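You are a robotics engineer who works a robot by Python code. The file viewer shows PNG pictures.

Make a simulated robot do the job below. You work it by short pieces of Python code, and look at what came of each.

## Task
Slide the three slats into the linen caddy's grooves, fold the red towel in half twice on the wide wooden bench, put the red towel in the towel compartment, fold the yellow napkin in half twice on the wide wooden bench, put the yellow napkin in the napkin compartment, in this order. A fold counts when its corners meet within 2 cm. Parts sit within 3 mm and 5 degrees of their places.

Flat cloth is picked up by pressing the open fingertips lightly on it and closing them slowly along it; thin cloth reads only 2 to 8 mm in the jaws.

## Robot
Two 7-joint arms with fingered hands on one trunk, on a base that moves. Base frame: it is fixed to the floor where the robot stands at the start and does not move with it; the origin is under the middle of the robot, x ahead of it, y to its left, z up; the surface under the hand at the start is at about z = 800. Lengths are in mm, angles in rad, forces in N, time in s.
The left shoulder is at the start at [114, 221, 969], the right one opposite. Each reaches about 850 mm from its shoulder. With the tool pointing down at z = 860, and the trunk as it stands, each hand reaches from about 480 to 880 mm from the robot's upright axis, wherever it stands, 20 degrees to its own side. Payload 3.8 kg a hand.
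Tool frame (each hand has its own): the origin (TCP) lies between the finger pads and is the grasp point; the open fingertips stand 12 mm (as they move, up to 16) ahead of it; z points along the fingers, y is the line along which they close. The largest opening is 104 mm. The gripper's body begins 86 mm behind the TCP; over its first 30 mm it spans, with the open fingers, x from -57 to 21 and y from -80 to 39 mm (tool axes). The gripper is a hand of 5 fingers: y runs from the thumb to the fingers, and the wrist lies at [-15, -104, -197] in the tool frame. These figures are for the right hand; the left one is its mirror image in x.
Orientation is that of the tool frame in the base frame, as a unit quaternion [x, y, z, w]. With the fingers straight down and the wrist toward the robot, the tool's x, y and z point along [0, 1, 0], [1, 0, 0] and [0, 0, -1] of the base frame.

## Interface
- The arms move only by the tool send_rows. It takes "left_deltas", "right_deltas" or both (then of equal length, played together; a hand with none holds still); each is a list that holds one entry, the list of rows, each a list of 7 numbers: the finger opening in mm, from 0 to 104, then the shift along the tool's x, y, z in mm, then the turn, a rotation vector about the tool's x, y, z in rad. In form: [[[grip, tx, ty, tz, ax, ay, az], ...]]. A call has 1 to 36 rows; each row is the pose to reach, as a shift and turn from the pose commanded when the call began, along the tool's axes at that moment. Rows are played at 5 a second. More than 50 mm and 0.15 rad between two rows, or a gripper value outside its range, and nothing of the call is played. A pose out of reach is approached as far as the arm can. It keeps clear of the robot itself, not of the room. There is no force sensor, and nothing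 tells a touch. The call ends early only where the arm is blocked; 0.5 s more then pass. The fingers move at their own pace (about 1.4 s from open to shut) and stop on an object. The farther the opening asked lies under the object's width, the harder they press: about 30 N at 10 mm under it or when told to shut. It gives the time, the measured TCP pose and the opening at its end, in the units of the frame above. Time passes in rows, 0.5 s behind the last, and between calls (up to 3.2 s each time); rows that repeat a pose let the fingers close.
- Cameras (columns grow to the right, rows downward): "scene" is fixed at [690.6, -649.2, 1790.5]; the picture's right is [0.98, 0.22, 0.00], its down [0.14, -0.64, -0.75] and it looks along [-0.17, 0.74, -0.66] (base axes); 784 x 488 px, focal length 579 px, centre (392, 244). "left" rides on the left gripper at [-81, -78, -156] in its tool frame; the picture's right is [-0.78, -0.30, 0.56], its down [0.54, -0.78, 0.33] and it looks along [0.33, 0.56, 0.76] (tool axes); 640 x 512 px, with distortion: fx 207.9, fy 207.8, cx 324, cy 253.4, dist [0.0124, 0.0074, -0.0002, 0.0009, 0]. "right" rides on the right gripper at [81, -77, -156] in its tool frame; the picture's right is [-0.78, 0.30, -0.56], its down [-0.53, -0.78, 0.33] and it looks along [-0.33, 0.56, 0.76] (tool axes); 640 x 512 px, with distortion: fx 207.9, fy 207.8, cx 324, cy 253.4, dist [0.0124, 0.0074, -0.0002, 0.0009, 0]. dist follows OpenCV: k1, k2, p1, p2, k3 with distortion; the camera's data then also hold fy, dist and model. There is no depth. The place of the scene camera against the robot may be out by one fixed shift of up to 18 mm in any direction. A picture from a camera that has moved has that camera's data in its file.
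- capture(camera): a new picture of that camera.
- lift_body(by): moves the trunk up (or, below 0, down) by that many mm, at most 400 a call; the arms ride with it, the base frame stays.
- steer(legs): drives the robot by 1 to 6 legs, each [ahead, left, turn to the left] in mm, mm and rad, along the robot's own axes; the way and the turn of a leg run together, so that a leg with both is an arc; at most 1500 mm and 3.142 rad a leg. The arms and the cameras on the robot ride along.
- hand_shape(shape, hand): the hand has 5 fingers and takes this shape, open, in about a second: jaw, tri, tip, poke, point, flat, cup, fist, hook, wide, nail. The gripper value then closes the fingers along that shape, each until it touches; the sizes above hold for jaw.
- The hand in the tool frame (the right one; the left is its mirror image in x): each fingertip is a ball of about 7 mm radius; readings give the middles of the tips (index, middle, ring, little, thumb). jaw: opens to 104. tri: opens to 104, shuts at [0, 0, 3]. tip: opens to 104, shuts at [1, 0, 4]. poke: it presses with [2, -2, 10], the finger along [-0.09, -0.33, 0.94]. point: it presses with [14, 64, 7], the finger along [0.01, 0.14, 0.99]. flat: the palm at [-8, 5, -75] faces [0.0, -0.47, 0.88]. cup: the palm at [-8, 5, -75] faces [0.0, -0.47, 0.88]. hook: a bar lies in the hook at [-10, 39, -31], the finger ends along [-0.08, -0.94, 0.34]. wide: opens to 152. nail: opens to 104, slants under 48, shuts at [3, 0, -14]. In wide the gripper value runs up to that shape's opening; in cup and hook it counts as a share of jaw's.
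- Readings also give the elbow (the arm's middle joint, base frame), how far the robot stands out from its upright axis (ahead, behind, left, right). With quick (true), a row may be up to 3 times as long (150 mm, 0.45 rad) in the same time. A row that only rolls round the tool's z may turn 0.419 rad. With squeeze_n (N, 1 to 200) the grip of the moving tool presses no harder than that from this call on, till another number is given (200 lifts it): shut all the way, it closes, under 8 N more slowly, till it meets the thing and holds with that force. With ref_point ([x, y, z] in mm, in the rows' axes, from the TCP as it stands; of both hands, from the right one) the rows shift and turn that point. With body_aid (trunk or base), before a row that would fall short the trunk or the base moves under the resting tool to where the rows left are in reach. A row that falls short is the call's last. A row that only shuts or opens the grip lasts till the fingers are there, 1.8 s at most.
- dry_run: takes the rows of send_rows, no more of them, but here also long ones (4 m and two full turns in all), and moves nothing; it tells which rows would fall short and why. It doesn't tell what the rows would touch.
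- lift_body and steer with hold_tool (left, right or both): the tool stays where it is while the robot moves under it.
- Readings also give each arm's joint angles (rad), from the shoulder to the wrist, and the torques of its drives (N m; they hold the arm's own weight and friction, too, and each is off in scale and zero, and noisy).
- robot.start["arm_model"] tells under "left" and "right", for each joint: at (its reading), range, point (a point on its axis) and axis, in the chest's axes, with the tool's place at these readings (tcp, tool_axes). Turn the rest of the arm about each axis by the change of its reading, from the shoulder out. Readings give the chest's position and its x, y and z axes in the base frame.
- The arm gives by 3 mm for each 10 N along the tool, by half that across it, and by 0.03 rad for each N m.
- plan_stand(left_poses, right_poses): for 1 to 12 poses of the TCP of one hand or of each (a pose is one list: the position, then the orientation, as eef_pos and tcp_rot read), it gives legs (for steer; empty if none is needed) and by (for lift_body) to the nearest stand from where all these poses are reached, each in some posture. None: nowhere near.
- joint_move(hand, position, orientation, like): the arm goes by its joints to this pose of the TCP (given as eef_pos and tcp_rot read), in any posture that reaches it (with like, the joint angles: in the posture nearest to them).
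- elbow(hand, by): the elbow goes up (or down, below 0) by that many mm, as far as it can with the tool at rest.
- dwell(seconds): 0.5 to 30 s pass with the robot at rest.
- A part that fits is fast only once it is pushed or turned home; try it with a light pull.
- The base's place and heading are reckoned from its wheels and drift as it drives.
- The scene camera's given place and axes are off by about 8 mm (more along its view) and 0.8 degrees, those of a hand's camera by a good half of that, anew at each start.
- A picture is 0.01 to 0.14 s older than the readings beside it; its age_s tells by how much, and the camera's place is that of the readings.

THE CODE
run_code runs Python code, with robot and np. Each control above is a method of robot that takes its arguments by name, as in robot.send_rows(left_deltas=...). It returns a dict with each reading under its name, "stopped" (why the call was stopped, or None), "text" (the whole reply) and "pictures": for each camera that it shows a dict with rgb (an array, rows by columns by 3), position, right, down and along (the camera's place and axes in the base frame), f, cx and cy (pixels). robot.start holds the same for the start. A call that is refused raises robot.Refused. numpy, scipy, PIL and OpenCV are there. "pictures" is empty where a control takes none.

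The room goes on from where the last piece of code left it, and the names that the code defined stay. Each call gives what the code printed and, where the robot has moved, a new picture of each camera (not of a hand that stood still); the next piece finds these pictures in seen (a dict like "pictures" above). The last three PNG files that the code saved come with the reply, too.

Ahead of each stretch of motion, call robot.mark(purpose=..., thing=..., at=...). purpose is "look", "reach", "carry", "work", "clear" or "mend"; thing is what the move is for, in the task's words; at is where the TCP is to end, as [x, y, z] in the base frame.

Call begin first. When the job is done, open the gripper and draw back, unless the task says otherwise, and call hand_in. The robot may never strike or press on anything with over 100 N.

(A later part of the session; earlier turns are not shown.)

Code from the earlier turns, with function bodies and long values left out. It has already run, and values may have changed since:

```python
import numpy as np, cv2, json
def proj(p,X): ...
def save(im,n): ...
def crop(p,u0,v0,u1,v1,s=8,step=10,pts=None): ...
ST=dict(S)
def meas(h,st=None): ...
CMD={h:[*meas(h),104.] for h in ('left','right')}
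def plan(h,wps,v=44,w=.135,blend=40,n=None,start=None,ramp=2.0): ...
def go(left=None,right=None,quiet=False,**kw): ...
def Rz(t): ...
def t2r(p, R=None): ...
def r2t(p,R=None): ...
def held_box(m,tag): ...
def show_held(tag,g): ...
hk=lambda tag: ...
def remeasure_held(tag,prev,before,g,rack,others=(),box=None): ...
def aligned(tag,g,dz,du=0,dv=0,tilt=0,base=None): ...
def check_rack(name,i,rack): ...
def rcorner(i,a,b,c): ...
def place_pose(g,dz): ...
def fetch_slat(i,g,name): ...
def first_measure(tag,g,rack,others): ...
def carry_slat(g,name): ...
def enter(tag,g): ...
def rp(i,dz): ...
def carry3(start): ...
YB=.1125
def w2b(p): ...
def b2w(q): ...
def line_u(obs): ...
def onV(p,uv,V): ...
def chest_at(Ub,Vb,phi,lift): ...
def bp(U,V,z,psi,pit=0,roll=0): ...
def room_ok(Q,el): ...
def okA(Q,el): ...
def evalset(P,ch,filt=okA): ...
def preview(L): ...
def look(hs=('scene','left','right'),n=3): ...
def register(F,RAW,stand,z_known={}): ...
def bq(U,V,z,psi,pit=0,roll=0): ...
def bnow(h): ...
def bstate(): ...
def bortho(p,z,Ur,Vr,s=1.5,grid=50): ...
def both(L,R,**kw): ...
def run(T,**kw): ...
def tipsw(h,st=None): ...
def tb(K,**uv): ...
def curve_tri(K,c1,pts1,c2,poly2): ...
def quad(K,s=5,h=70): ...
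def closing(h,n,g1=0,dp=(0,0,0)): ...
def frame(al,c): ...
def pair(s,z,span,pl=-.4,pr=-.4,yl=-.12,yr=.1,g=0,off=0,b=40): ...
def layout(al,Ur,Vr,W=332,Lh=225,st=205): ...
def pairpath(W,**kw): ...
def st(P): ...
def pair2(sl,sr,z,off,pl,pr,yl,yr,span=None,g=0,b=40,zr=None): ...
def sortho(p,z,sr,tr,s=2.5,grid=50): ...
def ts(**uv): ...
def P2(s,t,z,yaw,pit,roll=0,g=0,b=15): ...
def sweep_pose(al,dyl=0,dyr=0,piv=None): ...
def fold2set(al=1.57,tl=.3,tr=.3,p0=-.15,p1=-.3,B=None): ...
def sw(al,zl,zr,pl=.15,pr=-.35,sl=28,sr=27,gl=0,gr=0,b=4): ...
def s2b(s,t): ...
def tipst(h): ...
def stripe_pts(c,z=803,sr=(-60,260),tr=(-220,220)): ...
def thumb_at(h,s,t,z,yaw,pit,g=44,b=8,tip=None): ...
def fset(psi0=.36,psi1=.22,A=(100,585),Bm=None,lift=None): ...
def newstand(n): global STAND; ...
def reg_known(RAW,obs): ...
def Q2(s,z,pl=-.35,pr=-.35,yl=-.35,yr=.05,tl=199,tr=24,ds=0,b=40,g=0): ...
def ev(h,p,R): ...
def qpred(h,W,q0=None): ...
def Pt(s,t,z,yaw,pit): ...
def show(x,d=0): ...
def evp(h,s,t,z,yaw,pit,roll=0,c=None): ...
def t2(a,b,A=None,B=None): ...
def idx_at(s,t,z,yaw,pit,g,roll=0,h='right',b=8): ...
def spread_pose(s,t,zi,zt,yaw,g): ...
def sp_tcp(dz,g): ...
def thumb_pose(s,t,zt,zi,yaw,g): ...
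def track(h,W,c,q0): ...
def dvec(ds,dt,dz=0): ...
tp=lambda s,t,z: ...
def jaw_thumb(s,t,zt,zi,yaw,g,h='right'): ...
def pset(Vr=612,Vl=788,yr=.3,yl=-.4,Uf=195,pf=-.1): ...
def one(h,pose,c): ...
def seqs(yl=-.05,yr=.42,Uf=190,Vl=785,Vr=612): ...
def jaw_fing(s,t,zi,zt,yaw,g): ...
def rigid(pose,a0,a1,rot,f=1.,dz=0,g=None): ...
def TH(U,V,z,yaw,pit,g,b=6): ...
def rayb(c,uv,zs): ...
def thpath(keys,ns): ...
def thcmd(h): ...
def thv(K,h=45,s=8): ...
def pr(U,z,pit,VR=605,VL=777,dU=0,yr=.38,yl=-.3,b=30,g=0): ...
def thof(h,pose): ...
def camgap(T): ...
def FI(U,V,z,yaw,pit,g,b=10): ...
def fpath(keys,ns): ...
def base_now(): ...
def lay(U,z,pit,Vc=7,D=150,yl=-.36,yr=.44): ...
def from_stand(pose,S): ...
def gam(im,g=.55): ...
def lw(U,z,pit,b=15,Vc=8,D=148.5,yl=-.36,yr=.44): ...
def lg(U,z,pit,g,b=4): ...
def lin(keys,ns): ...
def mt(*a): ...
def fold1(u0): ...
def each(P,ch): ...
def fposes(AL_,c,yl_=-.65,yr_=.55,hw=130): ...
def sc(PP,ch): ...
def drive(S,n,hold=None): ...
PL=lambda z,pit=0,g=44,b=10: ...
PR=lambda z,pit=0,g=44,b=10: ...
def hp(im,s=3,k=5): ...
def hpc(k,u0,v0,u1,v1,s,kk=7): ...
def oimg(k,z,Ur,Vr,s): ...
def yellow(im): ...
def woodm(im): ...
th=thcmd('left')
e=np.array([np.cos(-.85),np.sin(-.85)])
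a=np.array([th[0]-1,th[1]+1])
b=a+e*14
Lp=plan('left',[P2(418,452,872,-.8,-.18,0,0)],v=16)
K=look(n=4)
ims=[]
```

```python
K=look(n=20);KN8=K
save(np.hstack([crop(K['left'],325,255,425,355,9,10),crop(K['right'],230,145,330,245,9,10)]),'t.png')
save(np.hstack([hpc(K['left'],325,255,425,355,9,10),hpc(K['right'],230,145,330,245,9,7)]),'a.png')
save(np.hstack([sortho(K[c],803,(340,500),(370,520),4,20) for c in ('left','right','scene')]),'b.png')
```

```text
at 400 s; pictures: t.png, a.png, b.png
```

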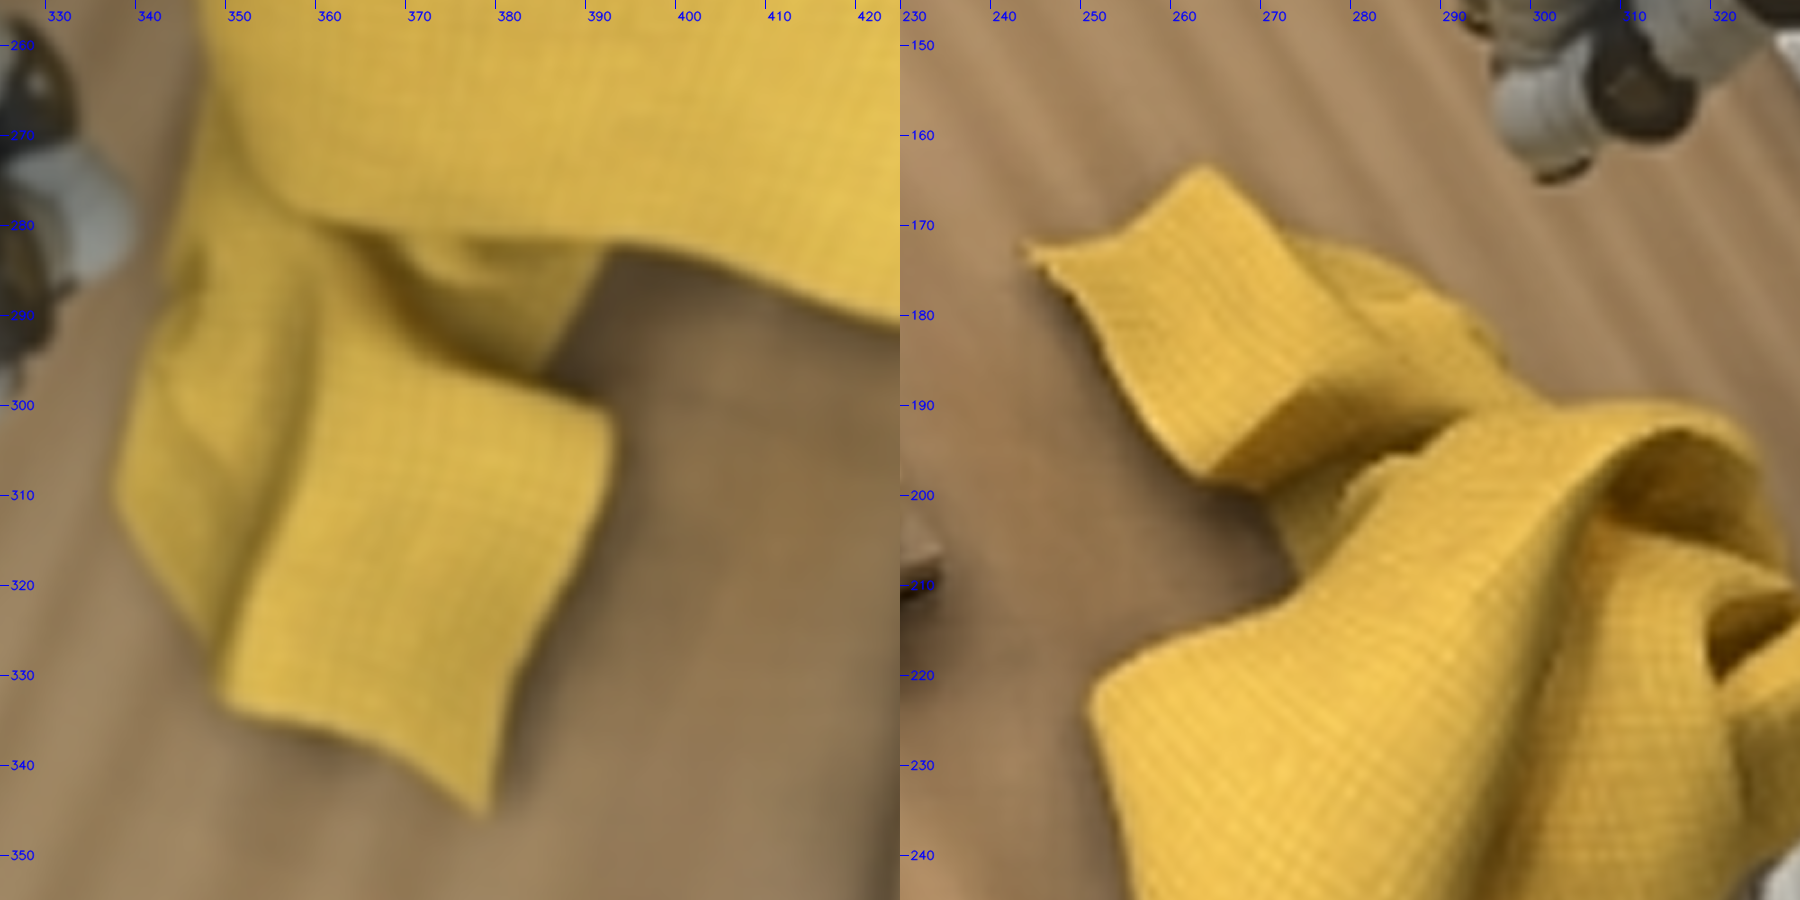

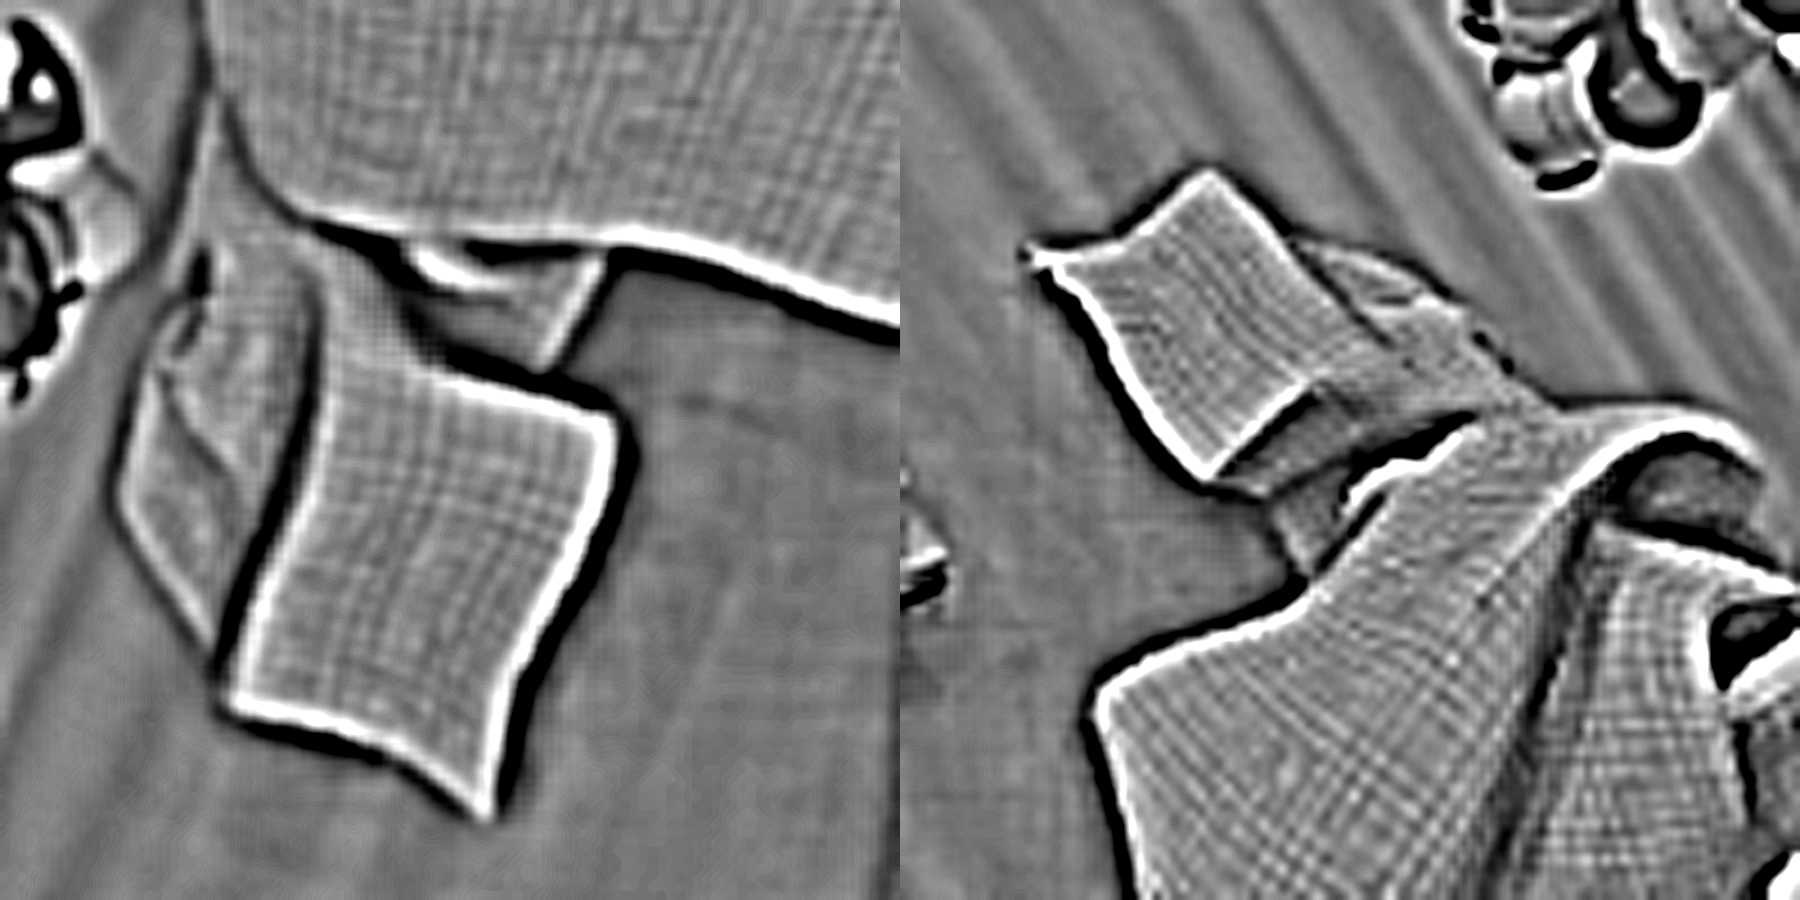

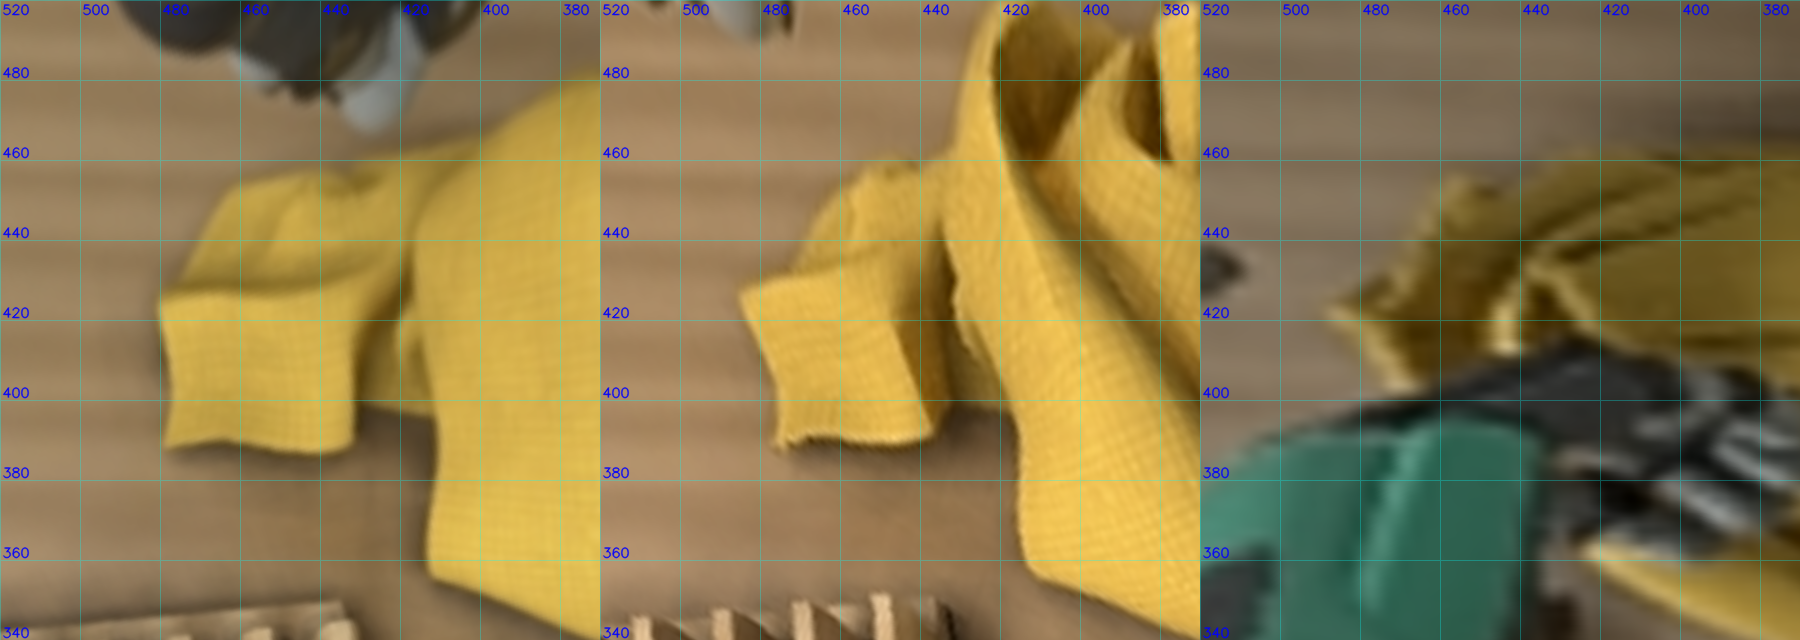

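```python
print('tip',tb(K,left=(379,346.5),right=(242.8,172.3)))
print('far',tb(K,left=(349.5,333.5),right=(264,163)))
print('near',tb(K,left=(393,301),right=(263.5,198.5)))
print('inner',tb(K,left=(363,292),right=(279,184)))
print('valley',tb(K,left=(384.5,297),right=(270,200)))
print('back',tb(K,left=(337.5,309),right=(284,173)))
print(ST['left_joint torques'])
```

```text
tip (array([390.3, 479.8, 798.4]), [[-0.2, -0.2], [-0.2, 0.0]])
far (array([420.3, 480.8, 810. ]), [[-0.0, -0.0], [-0.0, 0.0]])
near (array([386. , 433. , 809.8]), [[-0.4, -0.3], [-0.4, 0.1]])
inner (array([408.3, 437.4, 827.9]), [[1.7, 1.3], [1.7, -0.4]])
valley (array([398. , 430.8, 805.1]), [[0.2, 0.2], [0.2, -0.0]])
back (array([446.4, 462. , 808.8]), [[1.4, 1.1], [1.4, -0.4]])
[16.91, 0.71, 7.92, 1.3, 0.21, 0.79, -0.12]
at 400 s; pictures: none, as the robot has not moved
```

```python
robot.mark(purpose='mend',thing='yellow napkin',at=t2r(b2w([418,448,809])).round().tolist())
Y=-.95
Lp=plan('left',[TH(400,472,850,Y,-.1,44,10),TH(400,472,804.5,Y,-.05,42)],n=9,ramp=1.5)
Lp=[(p,R,max(g,min(44,14*(i+1)))) for i,(p,R,g) in enumerate(Lp)]
go(left=Lp);t_=w2b(tipsw('left'));print(t_.round(1).tolist(),ST['left_joint torques'])
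K=look(n=4)
def two(K,h,r=55,s=8,name='t.png'):
    ims=[]
    for c in ('left','right'):
        u=np.nan_to_num(proj(K[c],r2t(meas(h)[0])),nan=300).clip(r,450).astype(int);ims.append(crop(K[c],u[0]-r,u[1]-r,u[0]+r,u[1]+r,s,10))
    save(np.hstack(ims),name)
two(K,'left')
```

```text
left pos [699.9 529.  813.6] err [ 1.7 -2.1  4.9] rot err [-0.002, -0.003, 0.001] grip 45.0 q [1.424, 0.579, -1.408, 1.068, 1.653, -0.791, -0.476] elbow [340.6, 758.7, 1053.7]
chest [39.2, 405.0, 1135.7] bow 0.161 base [26.4, 401.4, -0.018] t 402.1
[[430.0, 419.4, 811.1], [443.5, 428.5, 811.1], [457.8, 439.1, 815.6], [471.1, 447.7, 826.8], [400.4, 470.6, 809.3]] [14.77, 0.47, 4.33, 1.2, -0.01, 0.28, -0.11]
at 402 s; pictures: scene, left, t.png
```

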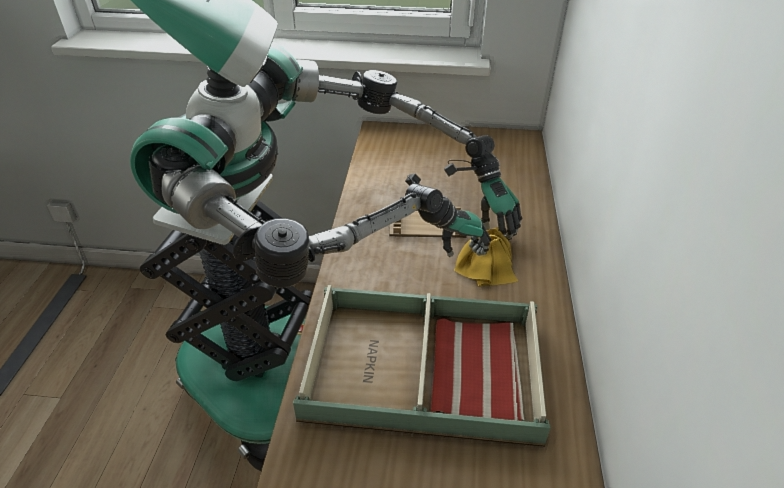

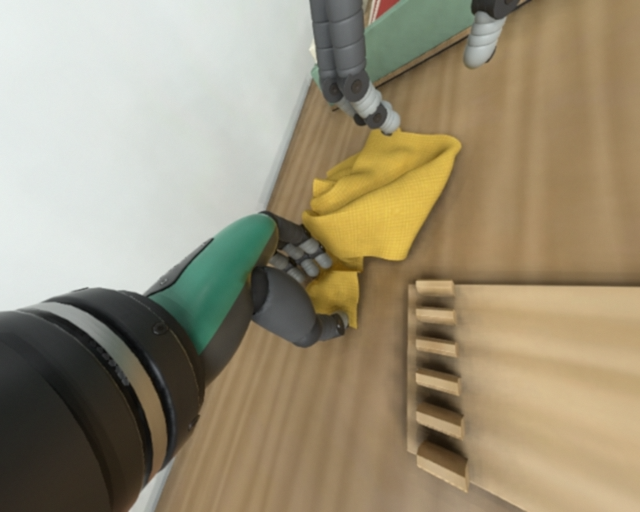

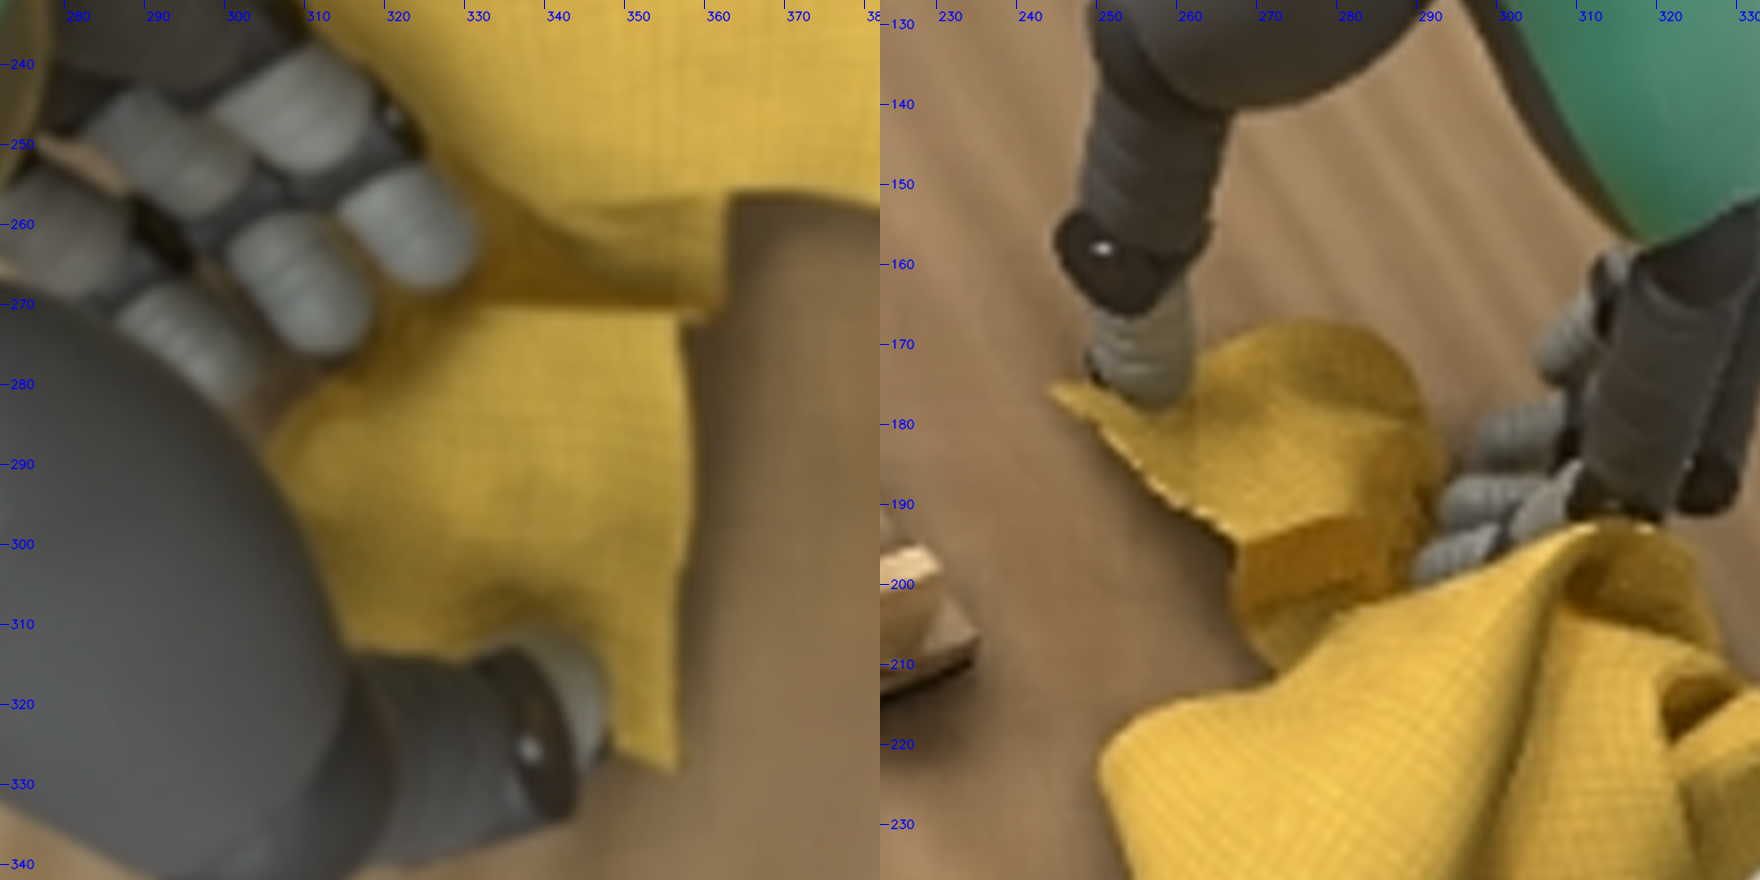

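```python
c=w2b(r2t(CMD['left'][0]));print(c)
Lp=[]
for i in range(10):
    f=(i+1)/10;Lp.append(P2(c[0],c[1],np.interp(f,[0,.15,.6,1],[c[2],811,811.5,815]),Y,np.interp(f,[0,.5],[-.05,0]),0,42*(1-f))[:3])
go(left=Lp);print(w2b(tipsw('left')).round(1).tolist(),ST['left_fingertips'],ST['left_joint torques'])
K=look(n=4);two(K,'left')
```

```text
[416.42 449.04 808.72]
left pos [700.5 530.  817.4] err [ 2.3 -1.1  2.4] rot err [-0.0, -0.004, 0.003] grip 3.2 q [1.45, 0.557, -1.426, 1.047, 1.63, -0.84, -0.449] elbow [341.3, 747.6, 1061.0]
chest [40.9, 404.5, 1133.8] bow 0.163 base [26.5, 401.4, -0.02] t 405.0
[[411.0, 434.7, 814.4], [431.0, 448.7, 815.4], [443.5, 460.6, 816.5], [456.9, 468.1, 829.2], [417.1, 445.6, 818.4]] [[-13.7, 6.1, 3.0], [10.7, 6.4, 2.1], [27.8, 4.1, 1.0], [43.1, 5.9, -11.7], [-2.4, 0.8, -1.0]] [17.36, 1.17, 6.11, 1.78, 0.23, 0.46, -0.06]
at 405 s; pictures: scene, left, t.png
```

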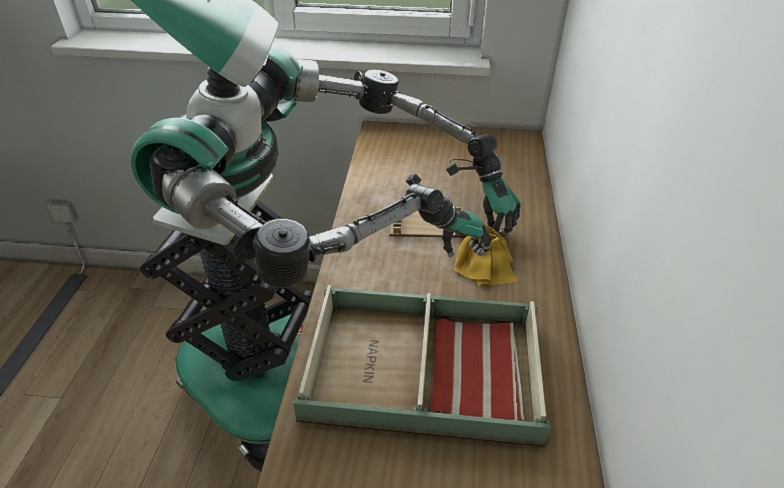

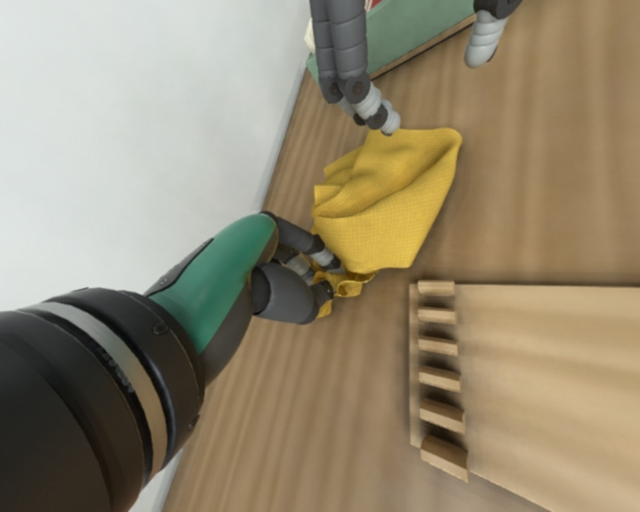

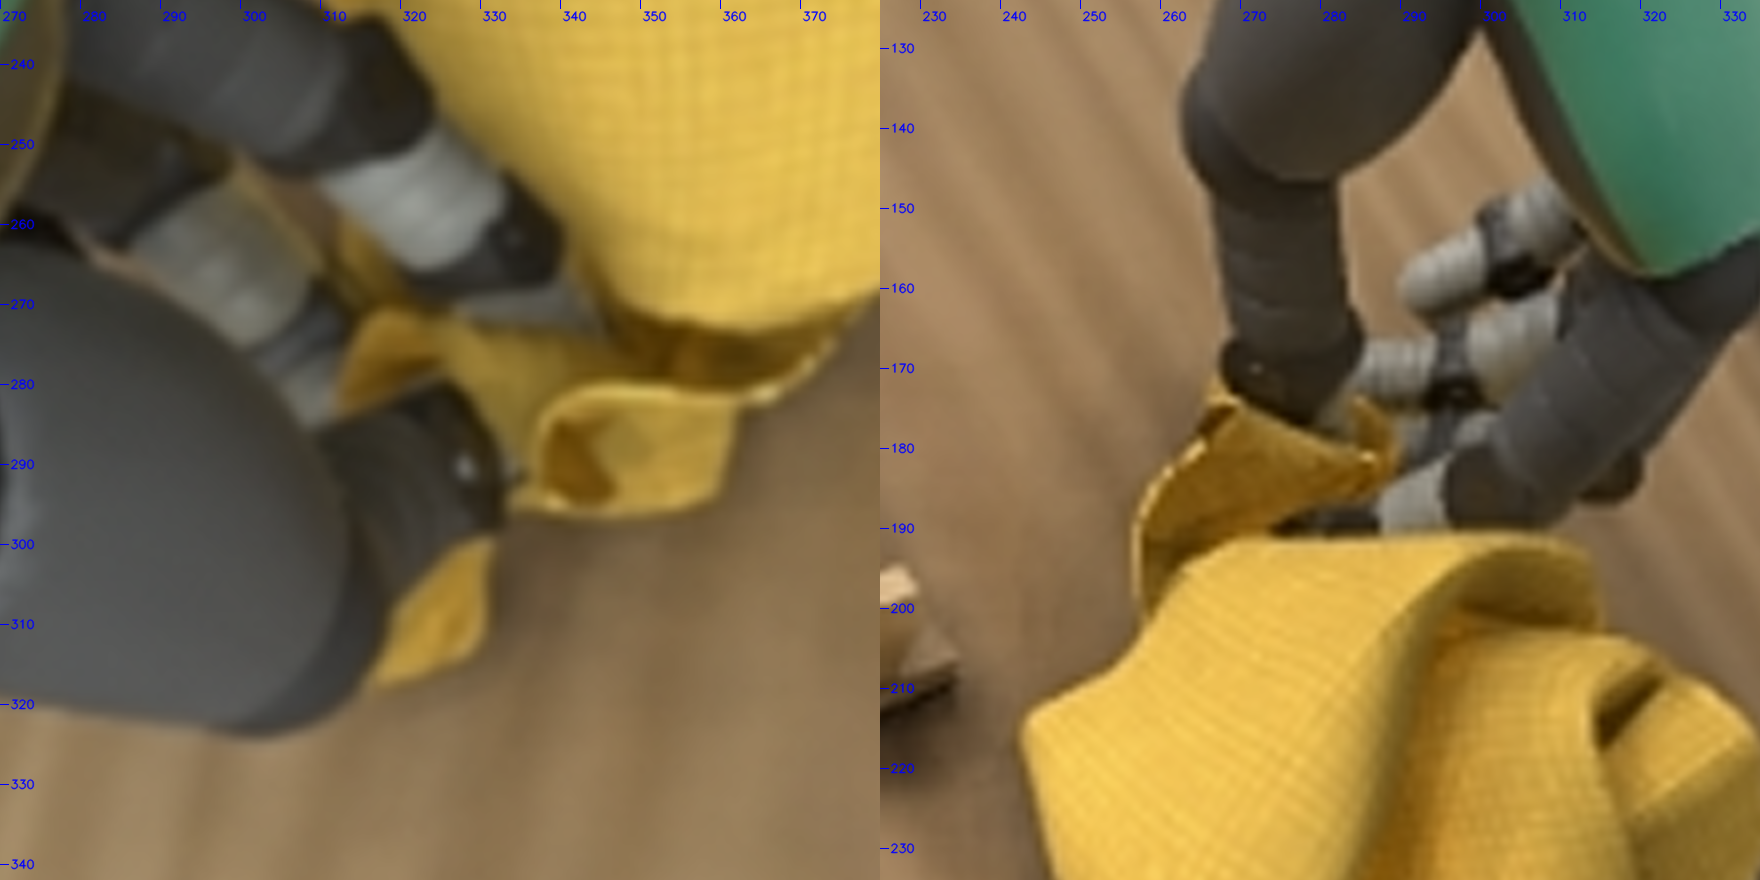

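```python
robot.mark(purpose='work',thing='yellow napkin',at=t2r(b2w([330,400,1270])).round().tolist())
Lp=plan('left',[P2(410,450,888,-.88,-.15,0,0)],v=16)
go(left=Lp);print(ST['left_fingertips'])
K=look(n=4);two(K,'left')
```

```text
left pos [693.5 529.9 887.9] err [ 1.8 -1.5 -0.1] rot err [0.004, 0.002, -0.007] grip 0.9 q [1.532, 0.733, -1.435, 1.321, 1.604, -0.757, -0.253] elbow [320.8, 794.5, 1084.4]
chest [42.5, 404.4, 1133.5] bow 0.164 base [26.5, 401.3, -0.02] t 406.9
[[-9.4, 8.2, 4.3], [11.3, 6.3, 4.2], [28.1, 3.4, 0.6], [42.8, 6.0, -12.1], [-0.6, 2.0, -0.9]]
at 407 s; pictures: scene, left, t.png
```

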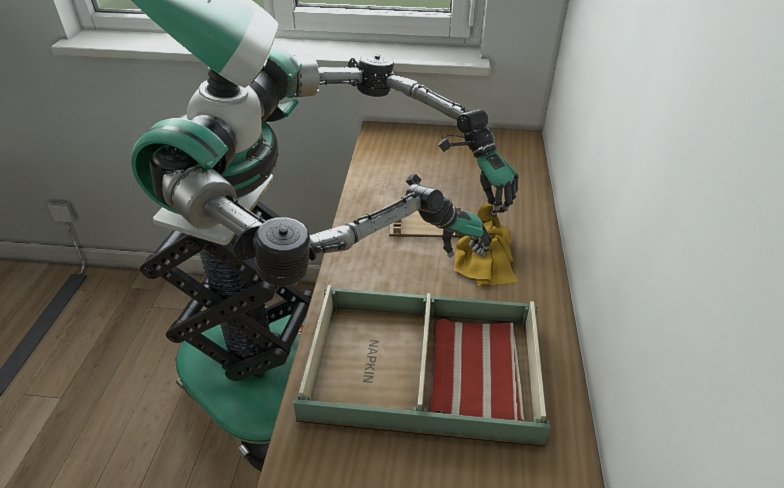

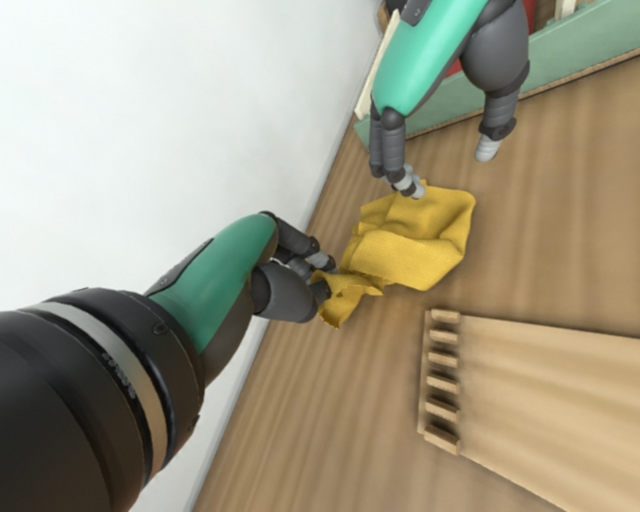

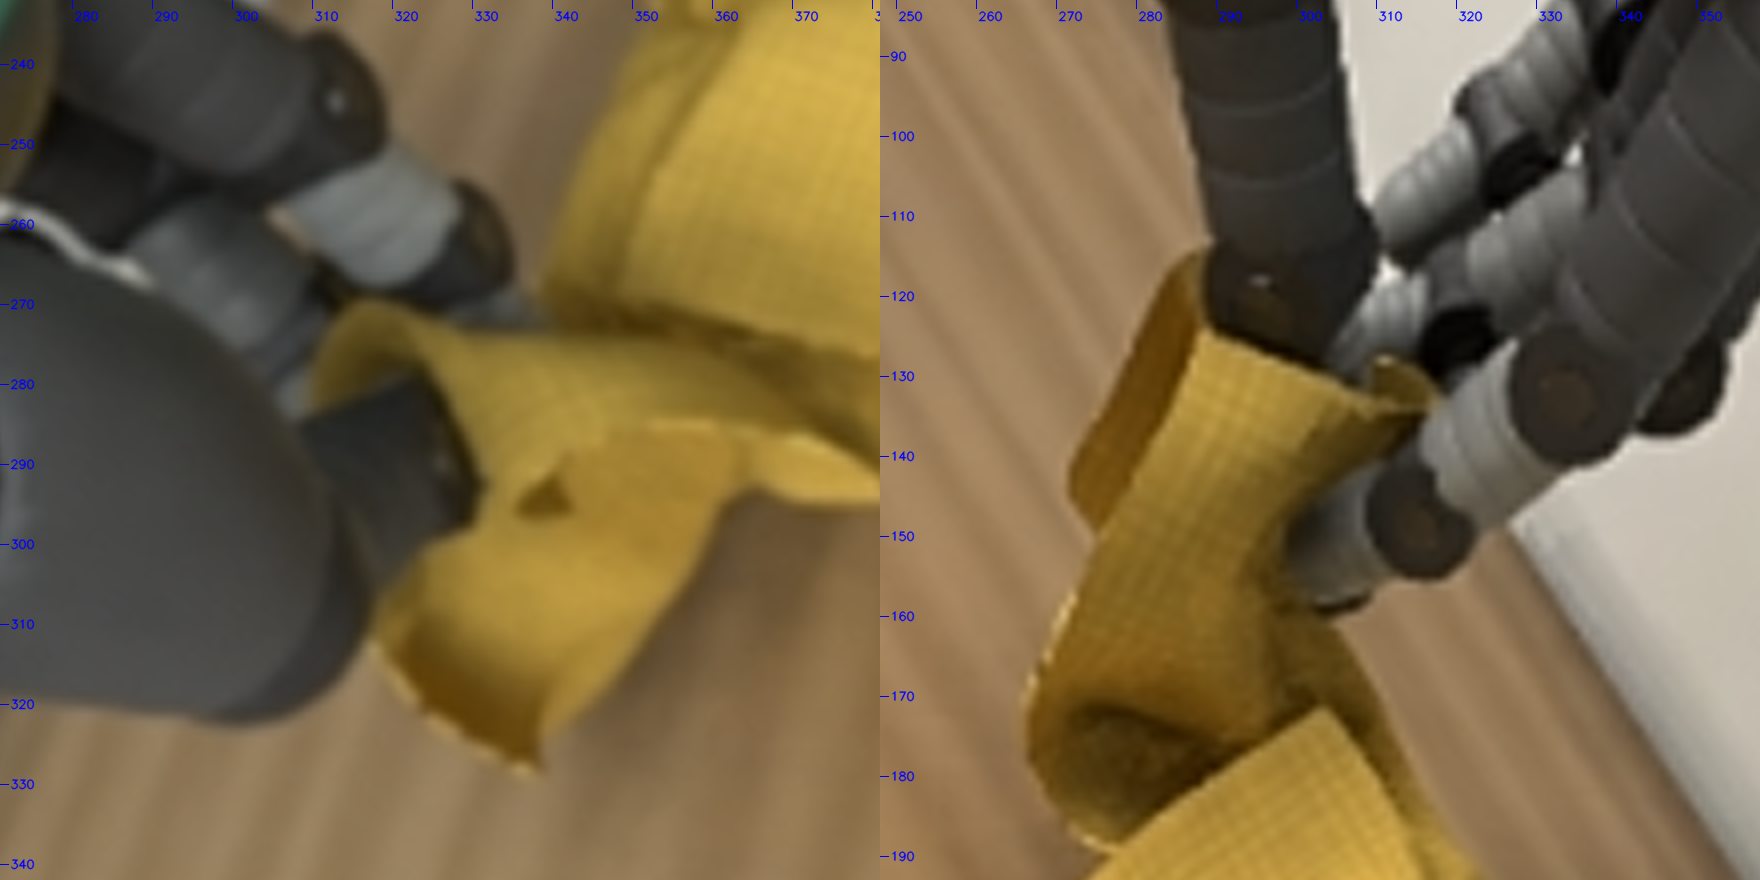

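```python
def ori(zd,yd):
    z=np.array(zd,float);z/=np.linalg.norm(z);y=np.array(yd,float);y-=z*(y@z);y/=np.linalg.norm(y);return Rz(YB)@np.c_[np.cross(y,z),y,z]
def PO(P,zd,yd,g=0,b=15): return (*t2r(b2w(P),ori(zd,yd)),g,b)
Lp=plan('left',[P2(400,425,1020,-.8,-.25,0,0,50),P2(330,385,1285,-.65,-.5,0,0)],v=22,ramp=3)
Rp=plan('right',[P2(290,250,915,.55,-.1,0,55,40),PO((270,200,965),(.25,.8,-.55),(1,-.1,0),60)],n=len(Lp)-4)
T=dict(left=Lp,right=Rp+[Rp[-1]]*4);print(len(Lp),camgap(T))
for h in T:
    for q,e in qpred(h,T[h][::4]+T[h][-1:]): print(q,e)
run(T);print(ST['left_fingertips'])
```

```text
22 153.84408898345907
[ 1.54  0.75 -1.45  1.34  1.61 -0.75 -0.24] [  70.  755. 1087.]
[ 1.62  0.78 -1.38  1.44  1.52 -0.81 -0.07] [  68.  762. 1106.]
[ 1.72  0.79 -1.32  1.54  1.46 -0.89  0.11] [  67.  766. 1131.]
[ 1.8   0.79 -1.23  1.62  1.39 -0.99  0.27] [  65.  766. 1153.]
[ 1.97  0.76 -1.23  1.63  1.39 -1.05  0.4 ] [  62.  761. 1190.]
[ 2.08  0.71 -1.2   1.59  1.38 -1.12  0.48] [  60.  748. 1219.]
[ 2.09  0.7  -1.2   1.59  1.38 -1.12  0.48] [  60.  747. 1221.]
[ 1.56  0.56 -1.52  1.54  1.13 -0.88  0.46] [   1.    9. 1082.]
[ 1.54  0.88 -1.41  1.82  1.25 -0.84  0.43] [ -63.  -60. 1091.]
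[ 1.43  1.01 -1.32  1.88  1.32 -0.69  0.63] [ -98.  -82. 1080.]
[ 1.3   1.13 -1.24  1.94  1.33 -0.53  0.87] [-133.  -97. 1073.]
[ 1.19  1.22 -1.18  2.01  1.22 -0.36  1.24] [-163. -107. 1072.]
[ 1.18  1.23 -1.18  2.01  1.21 -0.35  1.28] [-164. -107. 1072.]
[ 1.18  1.23 -1.18  2.01  1.21 -0.35  1.28] [-164. -107. 1072.]
left pos [ 619.1  457.8 1284.5] err [-0.3 -0.1 -0.5] rot err [-0.004, -0.0, -0.002] grip 0.8 q [2.096, 0.707, -1.215, 1.592, 1.386, -1.105, 0.485] elbow [307.5, 787.4, 1225.8]
right pos [580.4 266.2 963.8] err [ 0.2 -1.2 -1.2] rot err [0.004, 0.003, 0.001] grip 58.3 q [1.304, 1.244, -1.325, 2.005, 1.213, -0.307, 1.3] elbow [183.1, -87.3, 1086.2]
chest [41.7, 405.3, 1135.6] bow 0.162 base [26.5, 401.4, -0.02] t 412.8
[[-9.0, 8.7, 4.5], [11.3, 6.3, 4.2], [28.1, 3.4, 0.6], [42.8, 6.0, -12.1], [-0.6, 2.0, -0.9]]
at 413 s; pictures: scene, right, left
```

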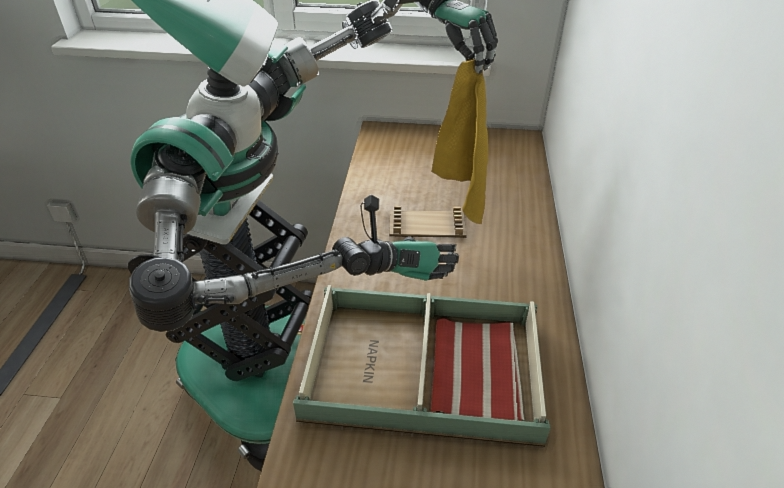

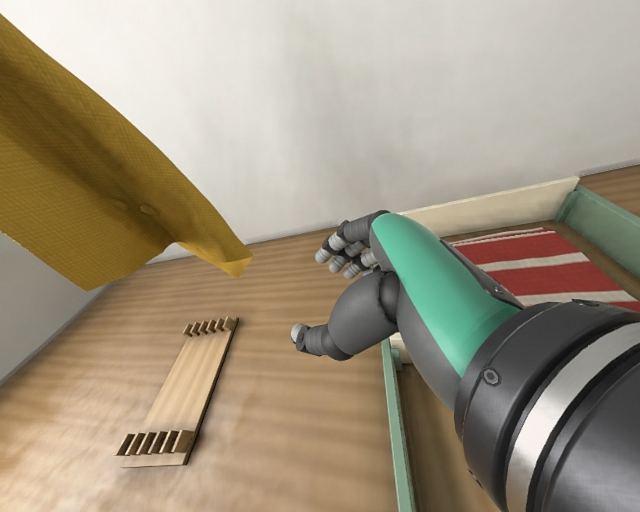

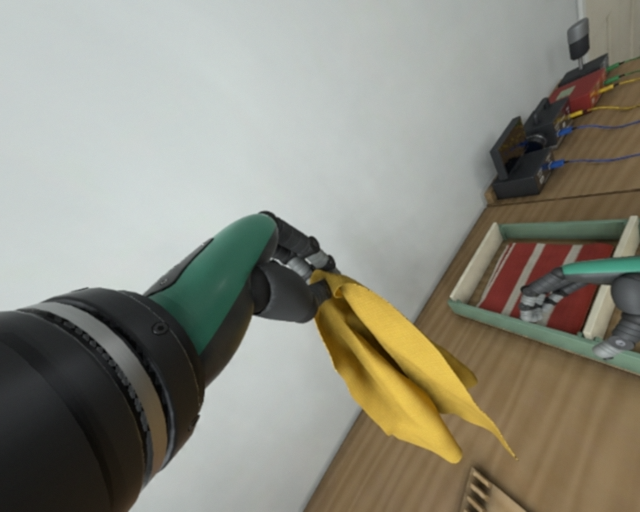

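```python
K=look(n=1);K2=look(n=1)
K=look(n=10);KN9=K
save(gam(crop(K['scene'],415,45,515,235,7,10),.7),'b.png')
save(gam(crop(K['left'],295,255,535,485,5,20),1.1),'a.png')
save(gam(crop(K['right'],0,10,270,310,4,20),.65),'t.png')
```

```text
at 414 s; pictures: b.png, a.png, t.png
```

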